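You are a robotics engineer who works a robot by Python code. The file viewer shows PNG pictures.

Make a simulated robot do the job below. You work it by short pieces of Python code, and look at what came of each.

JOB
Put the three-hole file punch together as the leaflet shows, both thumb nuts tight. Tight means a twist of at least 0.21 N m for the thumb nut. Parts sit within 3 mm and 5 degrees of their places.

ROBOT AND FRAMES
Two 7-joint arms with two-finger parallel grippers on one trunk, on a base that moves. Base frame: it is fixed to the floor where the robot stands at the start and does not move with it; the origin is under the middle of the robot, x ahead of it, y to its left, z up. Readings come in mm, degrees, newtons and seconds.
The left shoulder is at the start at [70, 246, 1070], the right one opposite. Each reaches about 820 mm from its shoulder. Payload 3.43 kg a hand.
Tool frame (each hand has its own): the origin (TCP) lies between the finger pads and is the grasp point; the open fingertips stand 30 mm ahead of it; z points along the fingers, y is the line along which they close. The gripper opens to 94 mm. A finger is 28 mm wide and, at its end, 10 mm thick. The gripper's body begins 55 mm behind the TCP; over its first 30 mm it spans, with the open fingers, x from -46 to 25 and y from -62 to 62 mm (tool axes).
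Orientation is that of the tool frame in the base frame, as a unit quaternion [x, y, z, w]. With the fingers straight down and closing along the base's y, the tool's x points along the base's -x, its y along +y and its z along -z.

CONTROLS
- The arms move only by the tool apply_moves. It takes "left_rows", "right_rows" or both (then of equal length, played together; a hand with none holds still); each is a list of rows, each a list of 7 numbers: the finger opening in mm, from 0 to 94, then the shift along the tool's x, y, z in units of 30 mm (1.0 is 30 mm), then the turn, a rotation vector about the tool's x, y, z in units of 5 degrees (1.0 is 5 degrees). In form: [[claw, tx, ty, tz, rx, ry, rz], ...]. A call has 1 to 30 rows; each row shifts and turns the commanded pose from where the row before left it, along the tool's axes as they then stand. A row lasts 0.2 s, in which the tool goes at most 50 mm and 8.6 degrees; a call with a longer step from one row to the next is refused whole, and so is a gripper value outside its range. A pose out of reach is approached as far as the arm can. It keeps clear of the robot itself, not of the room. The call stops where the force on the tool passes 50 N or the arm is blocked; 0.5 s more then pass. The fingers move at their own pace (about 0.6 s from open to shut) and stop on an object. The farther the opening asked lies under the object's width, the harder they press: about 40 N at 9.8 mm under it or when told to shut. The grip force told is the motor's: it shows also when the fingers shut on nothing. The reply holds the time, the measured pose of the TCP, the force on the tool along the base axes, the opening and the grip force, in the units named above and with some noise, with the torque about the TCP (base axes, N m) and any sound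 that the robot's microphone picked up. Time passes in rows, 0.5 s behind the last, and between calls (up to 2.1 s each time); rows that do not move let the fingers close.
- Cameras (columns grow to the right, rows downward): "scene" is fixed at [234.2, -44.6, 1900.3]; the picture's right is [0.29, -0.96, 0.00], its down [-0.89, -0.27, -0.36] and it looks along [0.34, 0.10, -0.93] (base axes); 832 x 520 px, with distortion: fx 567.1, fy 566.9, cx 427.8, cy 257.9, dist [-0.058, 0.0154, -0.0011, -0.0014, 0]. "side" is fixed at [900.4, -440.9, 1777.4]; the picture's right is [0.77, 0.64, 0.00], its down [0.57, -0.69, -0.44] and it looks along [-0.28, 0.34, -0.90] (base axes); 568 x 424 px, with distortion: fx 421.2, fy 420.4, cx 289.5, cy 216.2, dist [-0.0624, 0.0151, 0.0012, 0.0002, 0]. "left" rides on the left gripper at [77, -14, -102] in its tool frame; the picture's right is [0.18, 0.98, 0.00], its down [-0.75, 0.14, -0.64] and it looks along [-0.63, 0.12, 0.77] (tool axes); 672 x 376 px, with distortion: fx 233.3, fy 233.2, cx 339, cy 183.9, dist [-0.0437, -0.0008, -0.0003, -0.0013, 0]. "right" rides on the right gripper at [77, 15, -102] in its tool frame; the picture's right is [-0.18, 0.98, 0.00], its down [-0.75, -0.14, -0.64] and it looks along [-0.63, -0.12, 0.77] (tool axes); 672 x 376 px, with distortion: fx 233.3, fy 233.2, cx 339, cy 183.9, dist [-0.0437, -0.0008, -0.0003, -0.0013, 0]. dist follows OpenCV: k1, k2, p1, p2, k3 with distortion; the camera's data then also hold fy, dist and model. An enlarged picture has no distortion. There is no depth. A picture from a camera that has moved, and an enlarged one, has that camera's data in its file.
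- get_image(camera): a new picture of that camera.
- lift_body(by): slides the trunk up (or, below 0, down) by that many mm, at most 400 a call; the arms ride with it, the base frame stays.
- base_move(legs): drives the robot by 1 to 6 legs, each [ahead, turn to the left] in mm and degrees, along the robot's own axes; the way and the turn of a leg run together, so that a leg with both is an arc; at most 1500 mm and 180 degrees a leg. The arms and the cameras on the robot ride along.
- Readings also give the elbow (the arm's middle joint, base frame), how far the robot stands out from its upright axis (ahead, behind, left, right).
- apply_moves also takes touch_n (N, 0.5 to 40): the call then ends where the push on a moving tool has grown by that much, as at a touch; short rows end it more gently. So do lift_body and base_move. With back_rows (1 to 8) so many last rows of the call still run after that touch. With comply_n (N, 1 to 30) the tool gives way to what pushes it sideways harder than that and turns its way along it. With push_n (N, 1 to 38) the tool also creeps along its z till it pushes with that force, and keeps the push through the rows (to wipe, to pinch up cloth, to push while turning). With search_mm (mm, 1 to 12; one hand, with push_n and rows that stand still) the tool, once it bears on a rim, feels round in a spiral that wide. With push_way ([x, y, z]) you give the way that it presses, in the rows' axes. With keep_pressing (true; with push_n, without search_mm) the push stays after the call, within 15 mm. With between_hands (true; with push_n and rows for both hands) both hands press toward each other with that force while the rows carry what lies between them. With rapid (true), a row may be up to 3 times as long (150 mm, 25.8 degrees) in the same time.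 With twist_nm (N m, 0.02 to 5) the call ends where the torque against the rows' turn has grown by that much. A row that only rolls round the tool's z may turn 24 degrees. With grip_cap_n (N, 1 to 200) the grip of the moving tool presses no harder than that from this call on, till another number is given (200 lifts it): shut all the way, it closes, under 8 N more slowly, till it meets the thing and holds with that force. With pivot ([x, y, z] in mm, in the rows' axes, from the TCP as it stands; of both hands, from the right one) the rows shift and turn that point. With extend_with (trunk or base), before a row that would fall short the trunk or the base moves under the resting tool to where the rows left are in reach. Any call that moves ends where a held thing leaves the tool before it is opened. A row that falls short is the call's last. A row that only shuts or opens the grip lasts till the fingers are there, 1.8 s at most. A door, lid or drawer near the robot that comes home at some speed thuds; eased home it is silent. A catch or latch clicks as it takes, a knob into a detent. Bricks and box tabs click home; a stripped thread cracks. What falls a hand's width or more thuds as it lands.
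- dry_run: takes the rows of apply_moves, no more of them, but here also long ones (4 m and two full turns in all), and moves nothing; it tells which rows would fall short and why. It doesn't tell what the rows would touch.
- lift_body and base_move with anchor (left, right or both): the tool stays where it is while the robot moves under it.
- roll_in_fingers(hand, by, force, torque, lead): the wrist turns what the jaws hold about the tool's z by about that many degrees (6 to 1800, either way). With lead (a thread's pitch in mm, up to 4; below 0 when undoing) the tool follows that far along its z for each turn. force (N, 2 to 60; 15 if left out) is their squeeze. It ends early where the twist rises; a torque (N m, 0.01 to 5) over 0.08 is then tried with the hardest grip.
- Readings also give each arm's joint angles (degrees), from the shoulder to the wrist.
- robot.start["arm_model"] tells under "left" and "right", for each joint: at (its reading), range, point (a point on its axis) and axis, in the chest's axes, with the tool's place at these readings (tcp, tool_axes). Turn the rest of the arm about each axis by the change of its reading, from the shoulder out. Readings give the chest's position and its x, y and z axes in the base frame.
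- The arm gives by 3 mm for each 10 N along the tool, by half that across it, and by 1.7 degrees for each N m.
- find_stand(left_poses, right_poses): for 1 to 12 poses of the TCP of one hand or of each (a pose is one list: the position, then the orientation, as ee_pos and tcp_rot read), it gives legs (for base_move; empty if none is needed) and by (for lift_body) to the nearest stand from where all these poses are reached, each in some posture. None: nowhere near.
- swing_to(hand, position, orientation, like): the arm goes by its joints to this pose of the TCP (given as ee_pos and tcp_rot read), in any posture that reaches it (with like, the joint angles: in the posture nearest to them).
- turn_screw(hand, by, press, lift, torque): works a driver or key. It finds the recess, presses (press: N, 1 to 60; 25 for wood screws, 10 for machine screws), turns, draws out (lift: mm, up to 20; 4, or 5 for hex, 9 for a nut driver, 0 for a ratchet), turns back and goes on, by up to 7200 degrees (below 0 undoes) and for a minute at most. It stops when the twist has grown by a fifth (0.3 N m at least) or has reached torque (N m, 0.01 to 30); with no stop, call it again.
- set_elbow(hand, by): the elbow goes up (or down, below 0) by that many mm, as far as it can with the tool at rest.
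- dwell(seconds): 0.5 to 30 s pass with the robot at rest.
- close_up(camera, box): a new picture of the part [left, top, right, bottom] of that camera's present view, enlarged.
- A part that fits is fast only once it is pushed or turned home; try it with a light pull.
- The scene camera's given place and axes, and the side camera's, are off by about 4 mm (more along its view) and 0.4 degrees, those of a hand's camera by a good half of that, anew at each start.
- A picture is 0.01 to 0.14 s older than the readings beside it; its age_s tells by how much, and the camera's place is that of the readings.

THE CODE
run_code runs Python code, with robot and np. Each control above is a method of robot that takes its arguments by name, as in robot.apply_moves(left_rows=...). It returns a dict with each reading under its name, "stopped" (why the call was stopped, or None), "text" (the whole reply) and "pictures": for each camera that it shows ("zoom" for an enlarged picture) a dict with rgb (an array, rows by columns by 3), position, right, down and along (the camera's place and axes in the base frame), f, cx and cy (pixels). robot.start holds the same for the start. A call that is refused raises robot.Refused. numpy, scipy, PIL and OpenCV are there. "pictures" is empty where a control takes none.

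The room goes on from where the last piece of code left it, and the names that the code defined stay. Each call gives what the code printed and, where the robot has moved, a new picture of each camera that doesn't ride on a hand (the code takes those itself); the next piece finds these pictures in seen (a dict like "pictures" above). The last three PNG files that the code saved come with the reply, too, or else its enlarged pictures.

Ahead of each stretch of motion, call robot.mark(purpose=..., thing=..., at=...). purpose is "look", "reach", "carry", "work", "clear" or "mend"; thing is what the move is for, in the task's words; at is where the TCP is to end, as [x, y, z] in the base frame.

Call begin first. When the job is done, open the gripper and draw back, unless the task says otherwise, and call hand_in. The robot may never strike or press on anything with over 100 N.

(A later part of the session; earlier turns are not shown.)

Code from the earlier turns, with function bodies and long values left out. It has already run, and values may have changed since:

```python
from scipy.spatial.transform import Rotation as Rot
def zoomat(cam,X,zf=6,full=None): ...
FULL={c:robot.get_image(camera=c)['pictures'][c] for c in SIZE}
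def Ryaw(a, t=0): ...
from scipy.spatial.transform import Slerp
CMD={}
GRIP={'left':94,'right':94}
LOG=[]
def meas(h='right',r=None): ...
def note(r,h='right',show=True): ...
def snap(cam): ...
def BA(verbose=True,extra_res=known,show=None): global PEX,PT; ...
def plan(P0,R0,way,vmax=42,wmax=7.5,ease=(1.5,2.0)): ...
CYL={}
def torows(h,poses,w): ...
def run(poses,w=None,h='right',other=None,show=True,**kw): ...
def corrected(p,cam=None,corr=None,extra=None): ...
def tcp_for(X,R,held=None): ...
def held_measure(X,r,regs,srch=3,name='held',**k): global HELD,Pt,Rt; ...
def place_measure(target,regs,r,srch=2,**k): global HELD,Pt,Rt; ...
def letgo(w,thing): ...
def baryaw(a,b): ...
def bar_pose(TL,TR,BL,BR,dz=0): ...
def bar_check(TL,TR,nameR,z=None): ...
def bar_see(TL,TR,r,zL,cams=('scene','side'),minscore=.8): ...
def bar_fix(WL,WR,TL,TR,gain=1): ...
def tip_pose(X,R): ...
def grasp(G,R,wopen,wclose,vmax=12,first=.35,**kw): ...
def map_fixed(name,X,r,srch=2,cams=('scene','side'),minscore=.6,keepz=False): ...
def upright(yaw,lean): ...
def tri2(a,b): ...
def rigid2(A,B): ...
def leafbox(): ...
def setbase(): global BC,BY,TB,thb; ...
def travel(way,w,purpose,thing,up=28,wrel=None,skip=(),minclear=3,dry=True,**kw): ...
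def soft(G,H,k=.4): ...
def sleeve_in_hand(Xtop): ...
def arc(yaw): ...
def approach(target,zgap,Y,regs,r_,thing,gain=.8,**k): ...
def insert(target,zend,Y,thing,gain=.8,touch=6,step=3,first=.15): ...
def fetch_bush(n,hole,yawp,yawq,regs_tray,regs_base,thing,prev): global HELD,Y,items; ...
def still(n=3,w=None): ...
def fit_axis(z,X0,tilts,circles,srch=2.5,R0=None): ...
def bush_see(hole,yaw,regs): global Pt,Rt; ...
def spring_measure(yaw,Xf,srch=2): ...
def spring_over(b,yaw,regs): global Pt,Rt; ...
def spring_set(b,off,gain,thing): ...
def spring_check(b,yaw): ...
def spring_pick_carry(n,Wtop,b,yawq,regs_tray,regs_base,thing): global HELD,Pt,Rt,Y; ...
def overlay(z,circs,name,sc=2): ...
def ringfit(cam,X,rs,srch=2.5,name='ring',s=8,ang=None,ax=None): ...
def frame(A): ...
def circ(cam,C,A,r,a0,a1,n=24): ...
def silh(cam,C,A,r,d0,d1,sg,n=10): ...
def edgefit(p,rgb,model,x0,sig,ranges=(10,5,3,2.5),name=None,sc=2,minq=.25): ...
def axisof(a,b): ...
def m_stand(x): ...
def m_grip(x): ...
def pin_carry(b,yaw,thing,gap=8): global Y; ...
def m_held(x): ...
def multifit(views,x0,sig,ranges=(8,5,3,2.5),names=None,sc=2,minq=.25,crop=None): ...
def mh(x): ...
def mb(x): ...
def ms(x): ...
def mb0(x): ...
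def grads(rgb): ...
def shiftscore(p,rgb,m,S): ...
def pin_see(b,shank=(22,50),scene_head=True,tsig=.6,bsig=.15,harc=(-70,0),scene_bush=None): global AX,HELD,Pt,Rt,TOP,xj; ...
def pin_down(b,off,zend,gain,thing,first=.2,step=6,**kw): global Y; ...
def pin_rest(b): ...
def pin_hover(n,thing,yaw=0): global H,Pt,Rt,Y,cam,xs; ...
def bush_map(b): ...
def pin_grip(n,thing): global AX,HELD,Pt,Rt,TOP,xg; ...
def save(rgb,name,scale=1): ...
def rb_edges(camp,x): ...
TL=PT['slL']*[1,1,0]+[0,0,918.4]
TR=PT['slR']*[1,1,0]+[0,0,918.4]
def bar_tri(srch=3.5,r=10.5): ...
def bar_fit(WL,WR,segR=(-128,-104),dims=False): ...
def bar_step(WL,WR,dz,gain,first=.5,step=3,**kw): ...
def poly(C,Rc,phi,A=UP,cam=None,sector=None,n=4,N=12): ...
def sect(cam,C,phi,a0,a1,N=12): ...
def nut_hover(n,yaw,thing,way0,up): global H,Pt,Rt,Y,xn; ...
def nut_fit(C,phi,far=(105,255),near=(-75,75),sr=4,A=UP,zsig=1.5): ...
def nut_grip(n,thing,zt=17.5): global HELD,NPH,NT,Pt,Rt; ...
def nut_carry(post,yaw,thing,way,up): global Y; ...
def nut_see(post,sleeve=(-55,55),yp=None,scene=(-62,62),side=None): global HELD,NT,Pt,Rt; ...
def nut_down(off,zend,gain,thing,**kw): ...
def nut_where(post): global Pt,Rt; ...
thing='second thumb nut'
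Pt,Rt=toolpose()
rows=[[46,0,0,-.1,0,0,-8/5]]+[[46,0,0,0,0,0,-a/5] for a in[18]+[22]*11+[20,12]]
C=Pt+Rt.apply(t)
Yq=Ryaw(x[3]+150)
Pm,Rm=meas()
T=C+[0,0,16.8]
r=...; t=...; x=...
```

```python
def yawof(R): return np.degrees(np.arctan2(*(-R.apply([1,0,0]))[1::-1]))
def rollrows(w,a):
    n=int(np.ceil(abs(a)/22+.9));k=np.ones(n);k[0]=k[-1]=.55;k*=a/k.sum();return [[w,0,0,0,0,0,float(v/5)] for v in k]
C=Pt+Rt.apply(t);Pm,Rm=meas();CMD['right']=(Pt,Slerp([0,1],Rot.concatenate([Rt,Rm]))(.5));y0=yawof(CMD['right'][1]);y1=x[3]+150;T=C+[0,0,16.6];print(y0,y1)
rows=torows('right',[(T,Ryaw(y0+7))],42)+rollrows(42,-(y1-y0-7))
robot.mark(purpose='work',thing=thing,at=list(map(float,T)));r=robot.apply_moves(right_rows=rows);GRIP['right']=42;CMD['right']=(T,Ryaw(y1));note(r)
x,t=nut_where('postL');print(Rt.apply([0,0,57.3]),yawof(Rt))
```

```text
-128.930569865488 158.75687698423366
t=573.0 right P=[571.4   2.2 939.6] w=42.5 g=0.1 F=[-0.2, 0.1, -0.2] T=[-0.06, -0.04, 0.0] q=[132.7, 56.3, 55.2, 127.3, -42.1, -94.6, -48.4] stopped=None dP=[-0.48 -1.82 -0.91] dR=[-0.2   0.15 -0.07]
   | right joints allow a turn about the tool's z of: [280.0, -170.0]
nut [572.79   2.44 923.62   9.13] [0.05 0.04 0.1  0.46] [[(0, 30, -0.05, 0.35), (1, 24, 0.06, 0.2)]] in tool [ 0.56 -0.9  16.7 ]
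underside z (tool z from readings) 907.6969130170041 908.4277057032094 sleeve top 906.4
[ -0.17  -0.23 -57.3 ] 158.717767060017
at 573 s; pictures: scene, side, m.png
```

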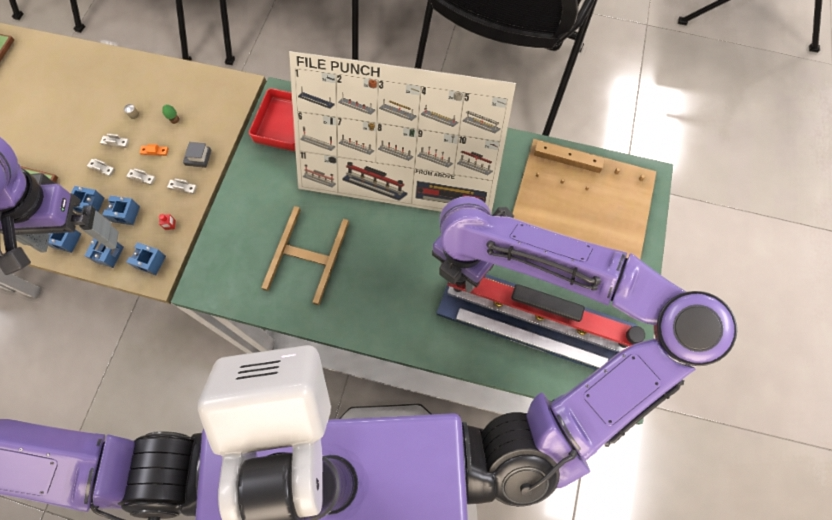

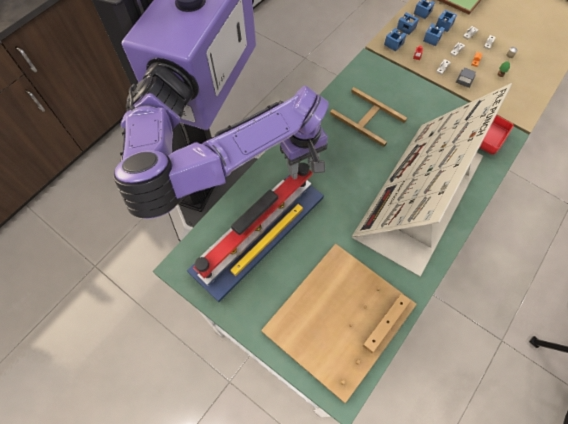

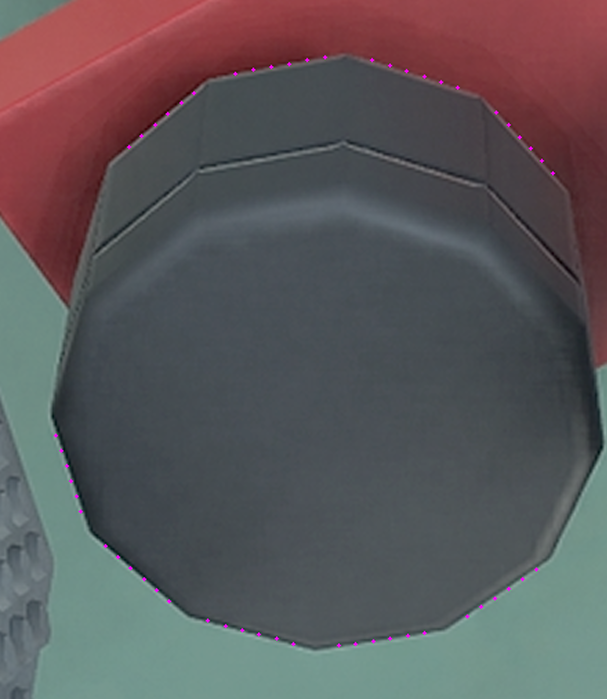

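```python
robot.mark(purpose='work',thing=thing,at=list(map(float,CMD['right'][0]-[0,0,.6])))
r=robot.apply_moves(right_rows=[[34,.7*t[0]/30,.7*t[1]/30,.3/30,0,0,0],[26.5,0,0,0,0,0,0]]+rollrows(26.5,180),twist_nm=.08);note(r);CMD['right']=meas();GRIP['right']=26.5
if not r['stopped']:
    r=robot.apply_moves(right_rows=[[40,0,0,0,0,0,0],[40,0,0,.3/30,0,0,-8/5]]+rollrows(40,-172));note(r);CMD['right']=meas();GRIP['right']=40
    x,t=nut_where('postL');print(yawof(Rt))
```

```text
t=576.5 right P=[573.8   2.8 938.6] w=30.2 g=15.3 F=[-0.6, 0.0, 1.0] T=[0.03, -0.04, 0.02] q=[161.8, 28.4, 22.0, 127.0, -24.9, -62.4, 100.9] stopped=None dP=[ 1.92 -1.22 -1.91] dR=[  -0.14    0.21 -179.85]
   | right joints allow a turn about the tool's z of: [100.0, -350.0]
t=579.5 right P=[573.3   2.7 939.4] w=40.3 g=0.0 F=[0.7, 0.1, 0.4] T=[0.02, 0.0, -0.01] q=[132.6, 56.1, 55.4, 127.0, -42.1, -94.5, -48.6] stopped=None dP=[-0.5 -0.1  0.8] dR=[ -0.    -0.   179.77]
   | right joints allow a turn about the tool's z of: [280.0, -170.0]
nut [573.44   3.7  922.49   9.38] [0.05 0.04 0.1  0.46] [[(0, 30, -0.07, 0.38), (1, 24, 0.06, 0.18)]] in tool [-0.32  0.58 17.04]
underside z (tool z from readings) 907.1635931495553 907.2895092268186 sleeve top 906.4
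158.8414794723515
at 580 s; pictures: scene, side, m.png
```

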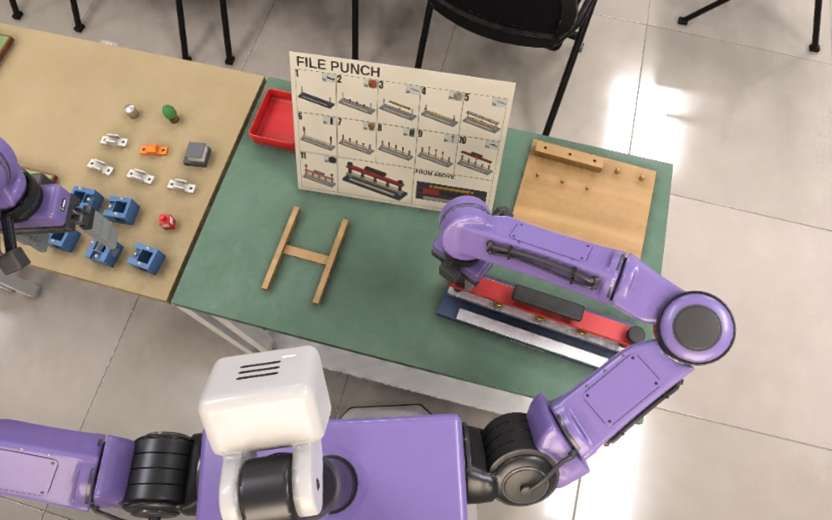

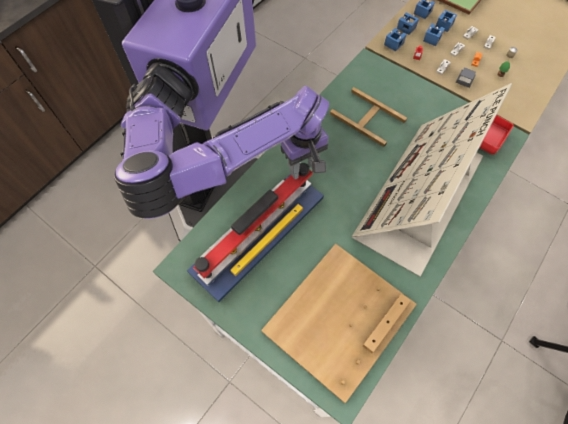

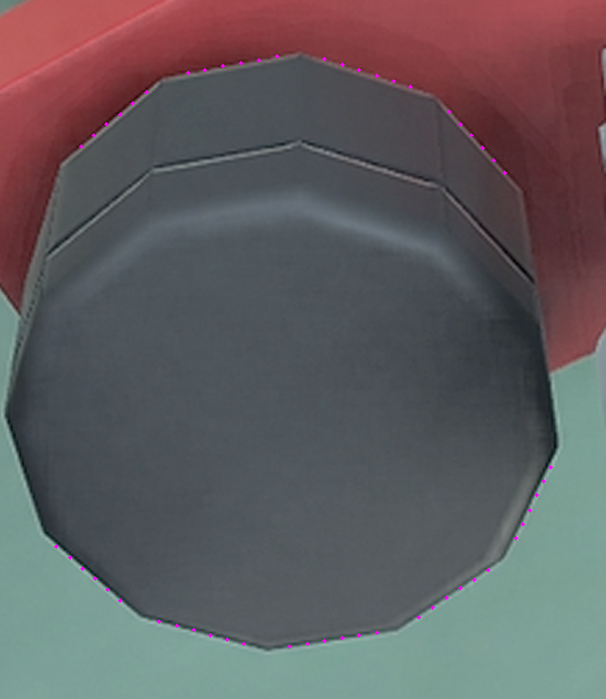

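```python
robot.mark(purpose='work',thing=thing,at=list(map(float,CMD['right'][0]-[0,0,.6])))
r=robot.roll_in_fingers(hand='right',by=250,force=15,torque=.32,lead=1.25);note(r);CMD['right']=meas();GRIP['right']=r['right_width'];x,t=nut_where('postL');print(yawof(Rt))
```

```text
t=594.8 right P=[572.4   2.1 938.2] w=47.5 g=0.1 F=[-0.1, -0.4, -0.4] T=[0.04, 0.03, 0.0] q=[158.2, 34.6, 26.4, 126.8, -30.2, -67.7, 47.4] stopped=the twist at the wrist rose to the torque asked for dP=[-0.9 -0.6 -1.2] dR=[  -0.23   -0.01 -119.31]
   | left_mean force: [-0.14, -0.03, 0.1] | right_mean force: [-0.07, -0.02, 0.2] | fingers rolled: 106.0 | strokes: 3 | stopped: the twist at the wrist rose to the torque asked for
nut [574.23   2.96 922.8   26.04] [0.06 0.04 0.1  0.47] [[(0, 30, -0.1, 0.47), (1, 30, -0.0, 0.49)]] in tool [ 0.38 -0.01 16.61]
underside z (tool z from readings) 906.392241912116 907.6000509965692 sleeve top 906.4
39.52087565793818
at 595 s; pictures: scene, side, m.png
```

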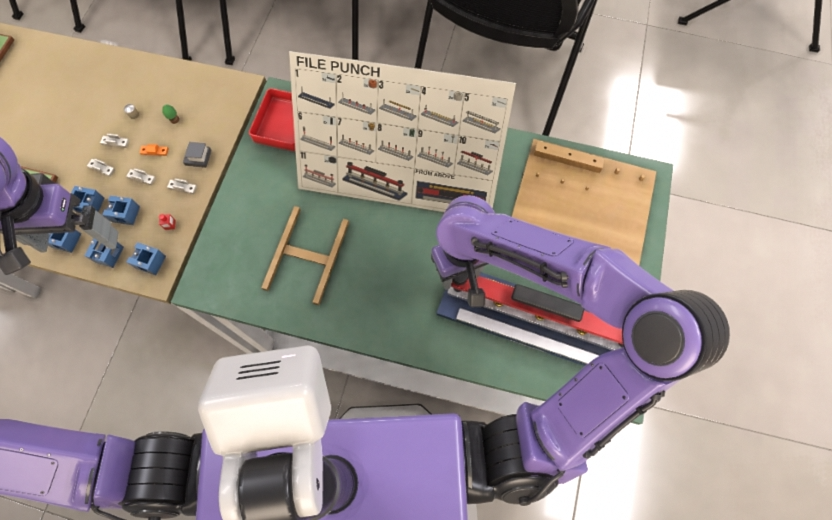

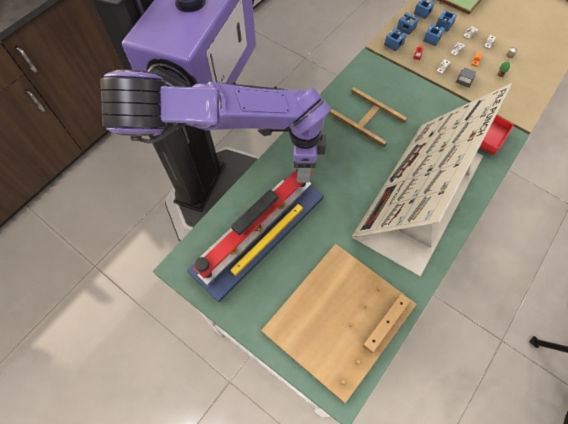

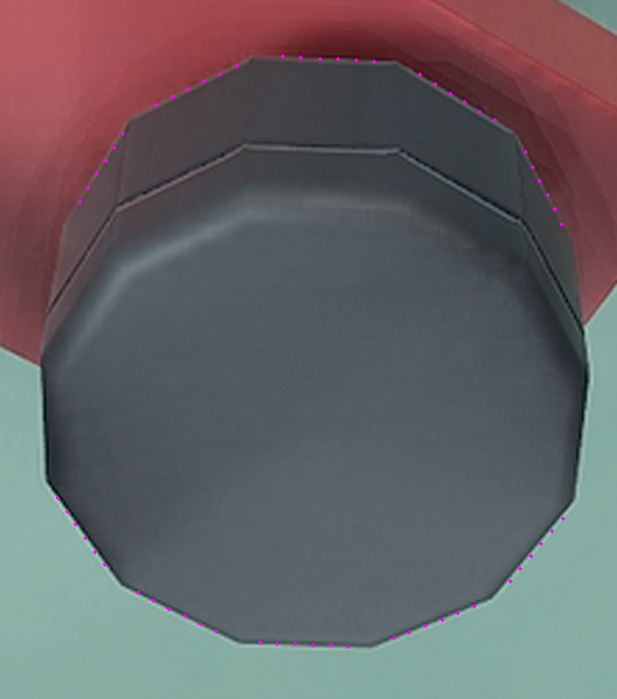

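```python
CYL['nutL']=(PT['postL']*[1,1,0]+[0,0,922.6],15.5);P0,R0=CMD['right']
travel([(np.array([565,-70,1125.]),Ryaw(30))],70,'clear','second thumb nut',up=60,ease=(1.5,3))
snap('scene');snap('side');snap('right')
Cm=(PT['postL']+PT['postR'])/2*[1,1,0]+[0,0,870]
z=zoomat('scene',Cm,zf=3.4,full=corrected(FULL['scene'],'scene'));save(z['rgb'],'a.png',1.8)
z=zoomat('side',Cm,zf=2.9,full=corrected(FULL['side'],'side'));save(z['rgb'],'b.png',2.4)
for n,post in(('nutL','postL'),('nutR','postR')):
    C=PT[post]*[1,1,0]+[0,0,921.6];Z=[zoomat(c,C,zf=12 if c=='scene' else 9,full=corrected(FULL[c],c)) for c in('scene','side')];Pz=[corrected(z) for z in Z]
    def mk(p,phi0):
        cp=np.array(p['position']);far=sect(cp,C,phi0,105,255);near=sect(cp,C,phi0,-75,75)
        return lambda x:[poly(x[:3],15.5,x[3],cam=cp,sector=far),poly(x[:3]-[0,0,15.2],15.3,x[3],cam=cp,sector=near)]
    S=np.array(np.meshgrid(np.arange(-1,1.1,.5),np.arange(-1,1.1,.5),np.arange(-3,3.1,1),indexing='ij')).reshape(3,-1).T
    sc=[(sum(shiftscore(p,z['rgb'],mk(p,phi)(np.array([*C,phi])),S) for p,z in zip(Pz,Z)),phi) for phi in np.arange(0,30,2.)]
    s,phi=max(sc,key=lambda t:t[0].max());xx,sd,st=multifit([(p,z['rgb'],mk(p,phi)) for p,z in zip(Pz,Z)],[*(C+S[s.argmax()]),phi],[1,1,2,5],ranges=(5,3,2));print(n,'off axis',xx[:2]-C[:2],'underside',round(xx[2]-15.2,2),st)
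print([l.get('stopped') for l in LOG[-12:]]);print([ (l['time'],k,v) for l in LOG for k,v in l.items() if 'sound' in k.lower() or 'heard' in k.lower()])
```

```text
8 rows [('nutL', 18.2, 0), ('red', 19.0, 0), ('slL', 27.2, 0)]
t=596.9 right P=[ 564.8  -70.1 1126. ] w=69.5 g=0.0 F=[-0.3, 0.4, -0.4] T=[0.02, -0.02, 0.01] q=[169.7, 57.9, 44.4, 116.5, -3.8, -124.3, 79.2] stopped=None dP=[-0.2 -0.1  1. ] dR=[ 0.03 -0.11  0.38]
   | right joints allow a turn about the tool's z of: [90.0, -290.0]
nutL off axis [-0.3  -0.01] underside 906.61 [[(0, 20, -0.11, 0.26), (1, 20, 0.1, 0.36)], [(0, 20, 0.06, 0.38), (1, 20, -0.2, 0.51)]]
nutR off axis [-0.12 -0.04] underside 906.49 [[(0, 20, -0.03, 0.25), (1, 20, -0.1, 0.64)], [(0, 20, 0.01, 0.14), (1, 20, 0.13, 0.63)]]
["stopped in row 9 (right hand): the force on the tool changed by as much as was asked; the commanded pose now lies on the row's line, as far along as the tool got", None, None, None, None, None, None, None, None, None, 'the twist at the wrist rose to the torque asked for', None]
[]
at 597 s; pictures: scene, side, a.png, b.png
```

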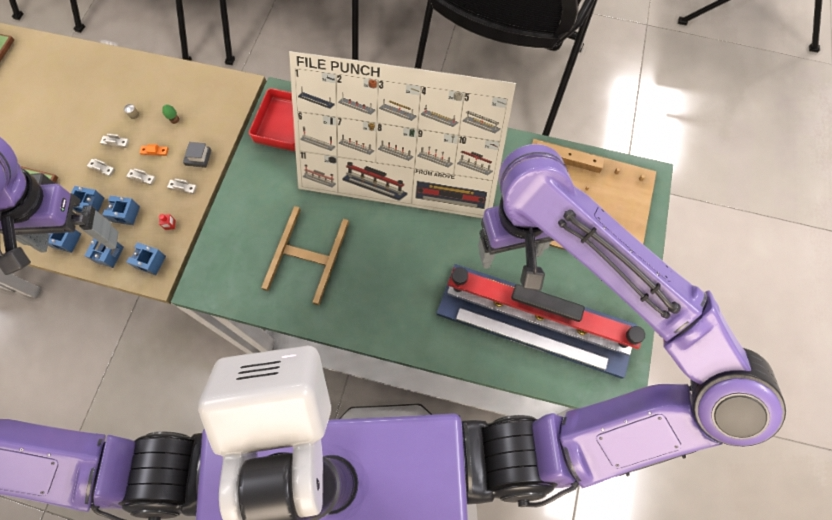

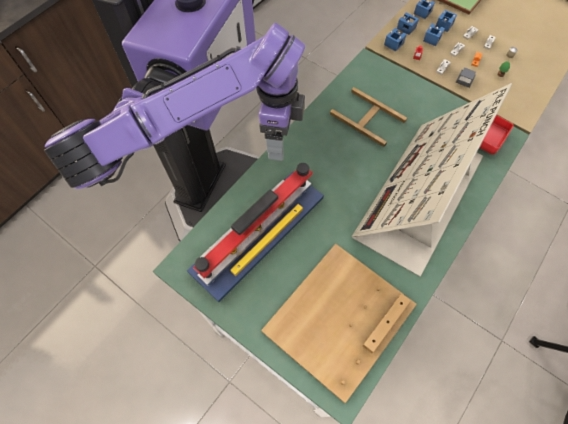

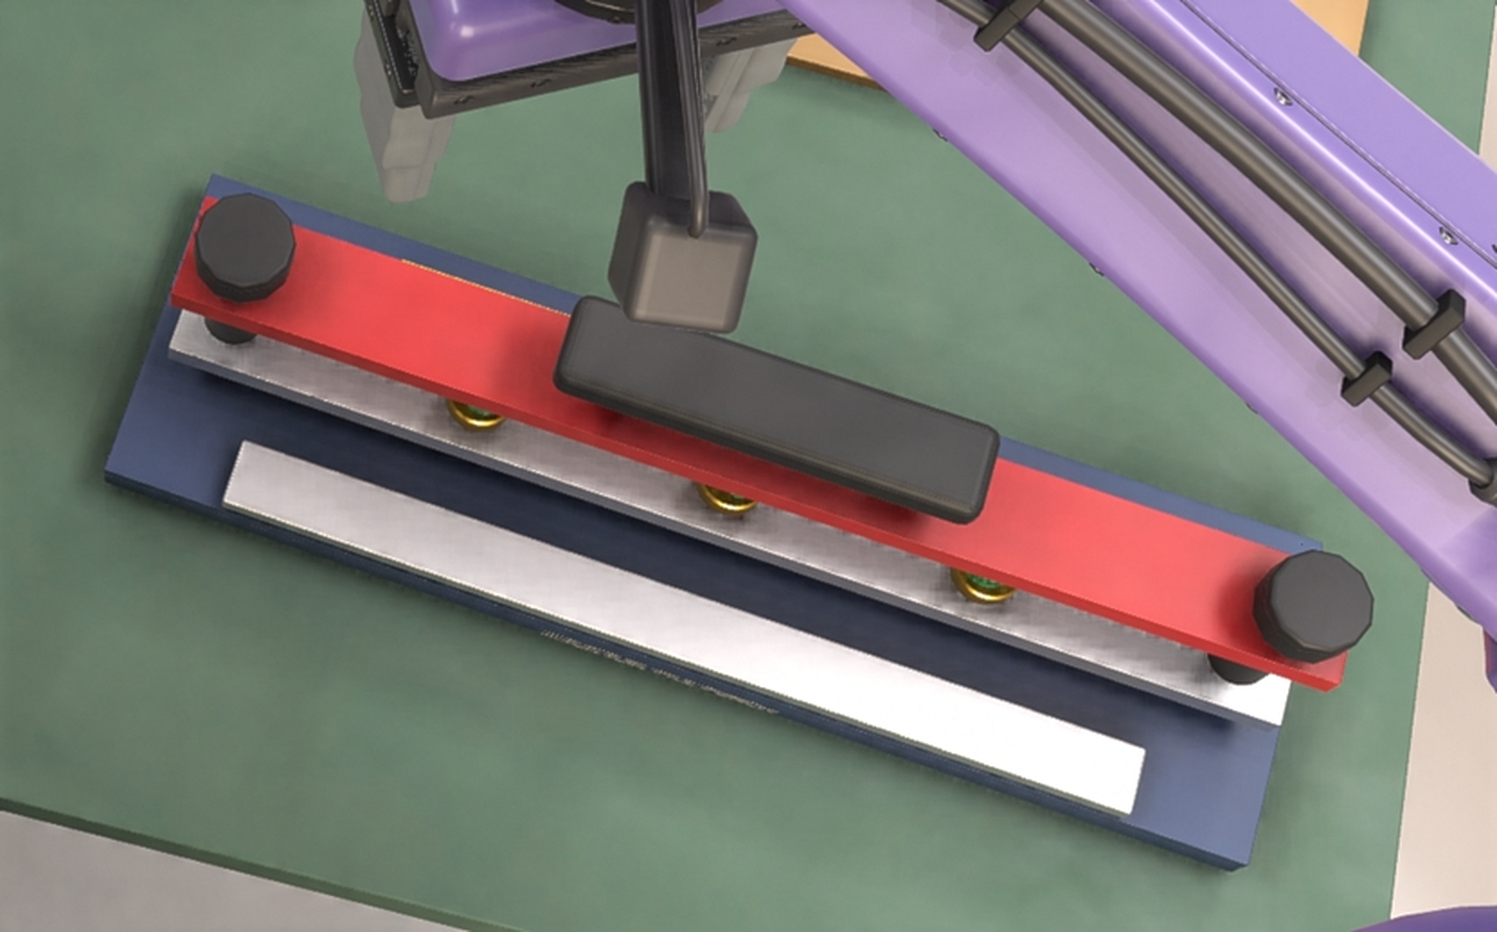

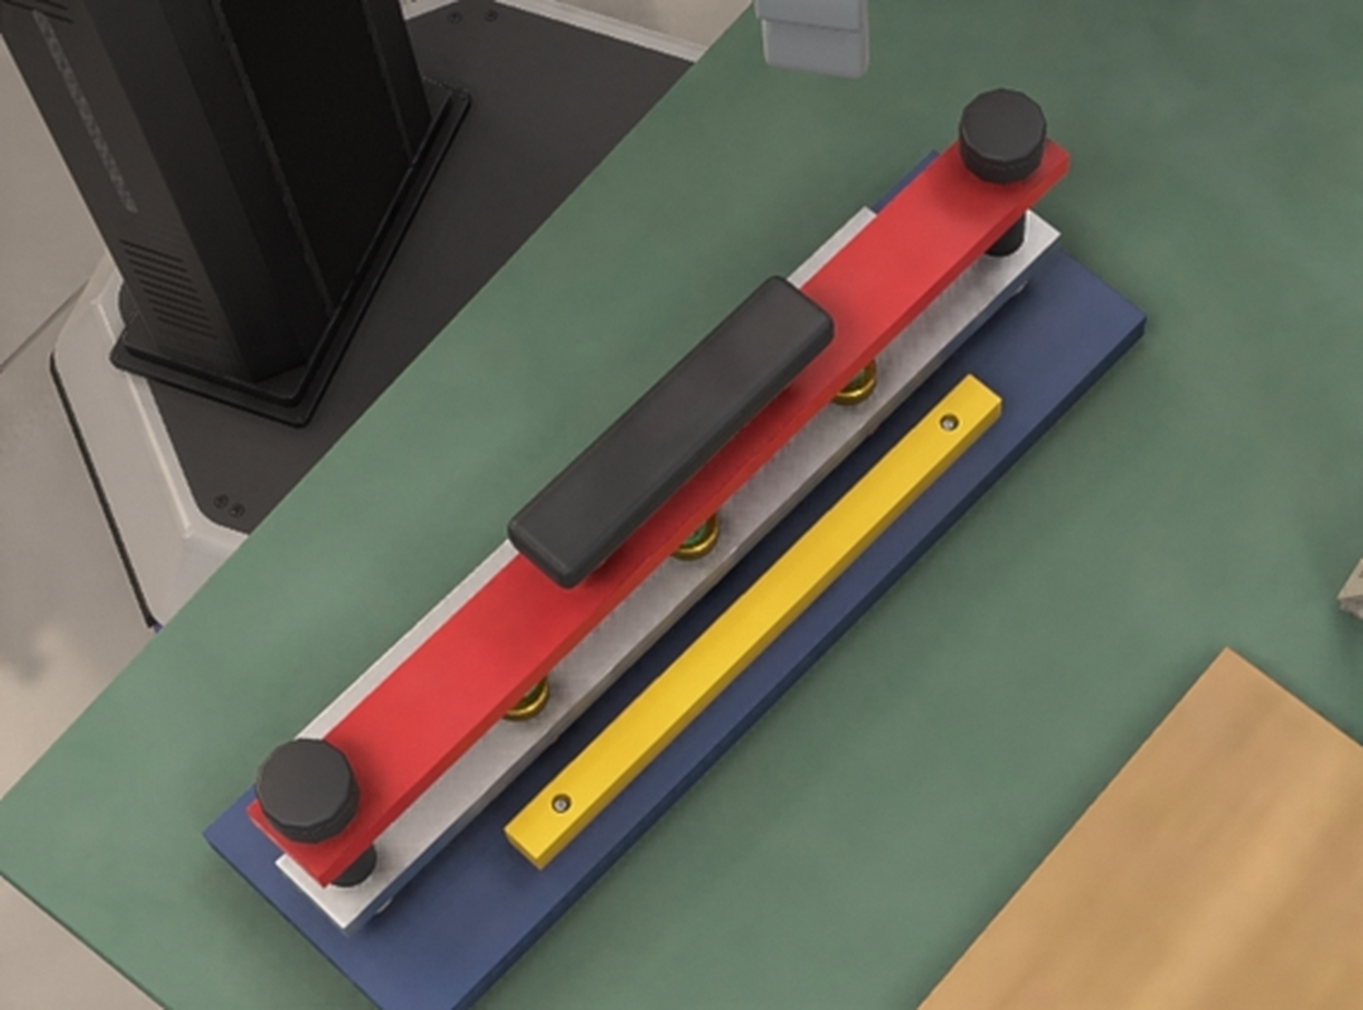

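```python
snap('scene');snap('side');V=[]
def mk(cp,seg):
    def m(x):
        c=x[:3];a,b,n=Rot.from_euler('ZYX',x[3:6],degrees=True).as_matrix().T;s=np.sign((cp-c)@b);t=np.linspace(*seg,16)[:,None];T=np.repeat(a[None],16,0)
        return [(c+t*a-s*16.9*b,T),(c+t*a+s*16.9*b,T),(c+t*a+s*16.9*b-11.65*n,T)]
    return m
c0=(TL+TR)/2*[1,1,0]+[0,0,901];ua2=(TL-TR)/np.linalg.norm(TL-TR)
for cam in('scene','side'):
    for sg in(1,-1):
        z=zoomat(cam,c0+sg*118*ua2,zf=8,full=corrected(FULL[cam],cam));p=corrected(z);V.append((p,z['rgb'],mk(np.array(p['position']),(sg*100,sg*135))))
xx,sd,st=multifit(V,[*c0,baryaw('slL','slR'),0,0],[1,.01,2,1,1,1],ranges=(6,4,2),minq=.15);print('bar centre',xx[:3]-c0,'yaw,pitch,roll',xx[3]-baryaw('postL','postR'),xx[4:])
a=np.asarray(robot.start['pictures']['side']['rgb']);b=np.asarray(FULL['side']['rgb']);save(np.hstack([a,b]),'cmp.png',1.3)
a=np.asarray(robot.start['pictures']['scene']['rgb']);b=np.asarray(FULL['scene']['rgb']);save(np.vstack([a[:420],b[:420]]),'cmp2.png',1.3)
```

```text
bar centre [ 0.38 -0.   -0.18] yaw,pitch,roll 0.22764919725381105 [-0.04 -0.42]
at 597 s; pictures: cmp.png, cmp2.png
```

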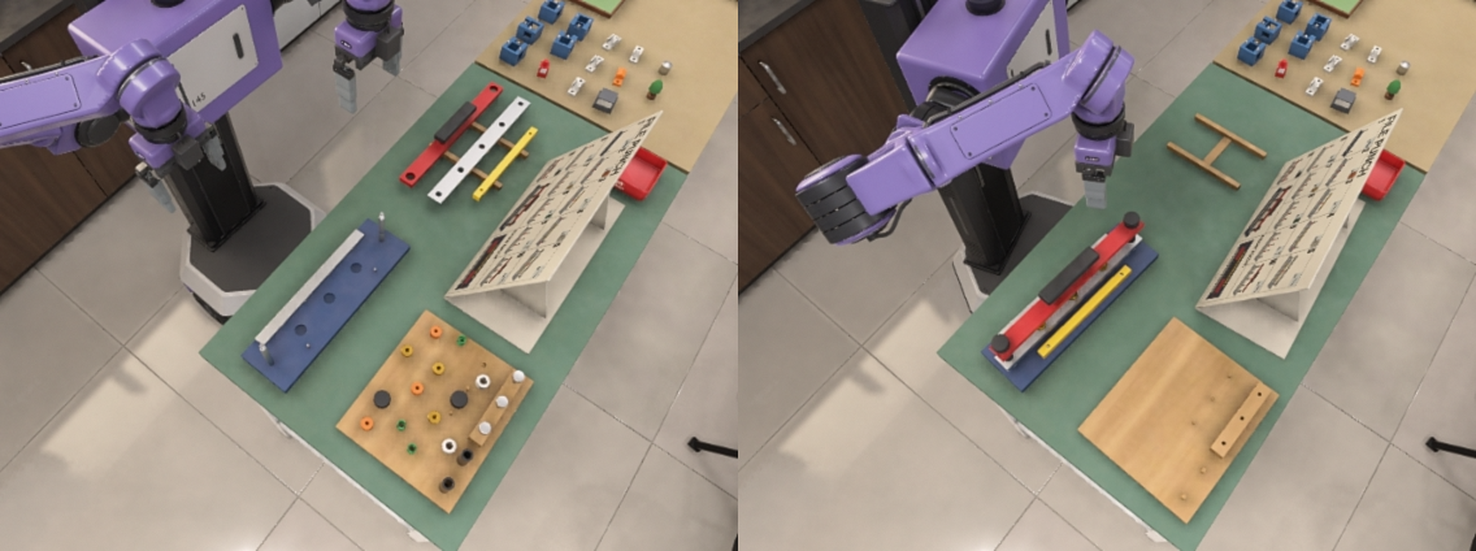

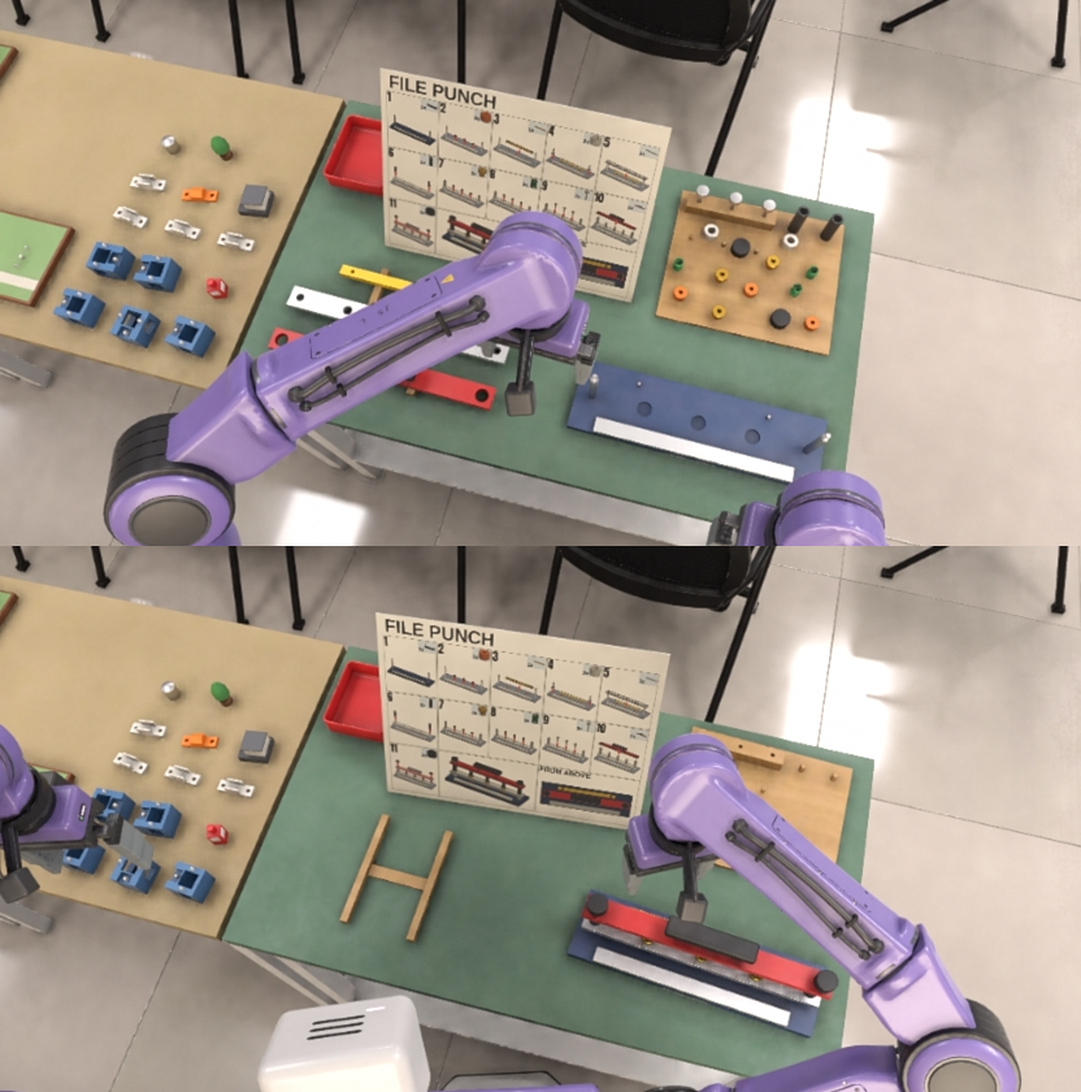

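Request:
hand_in()

```text
Handed in.
```

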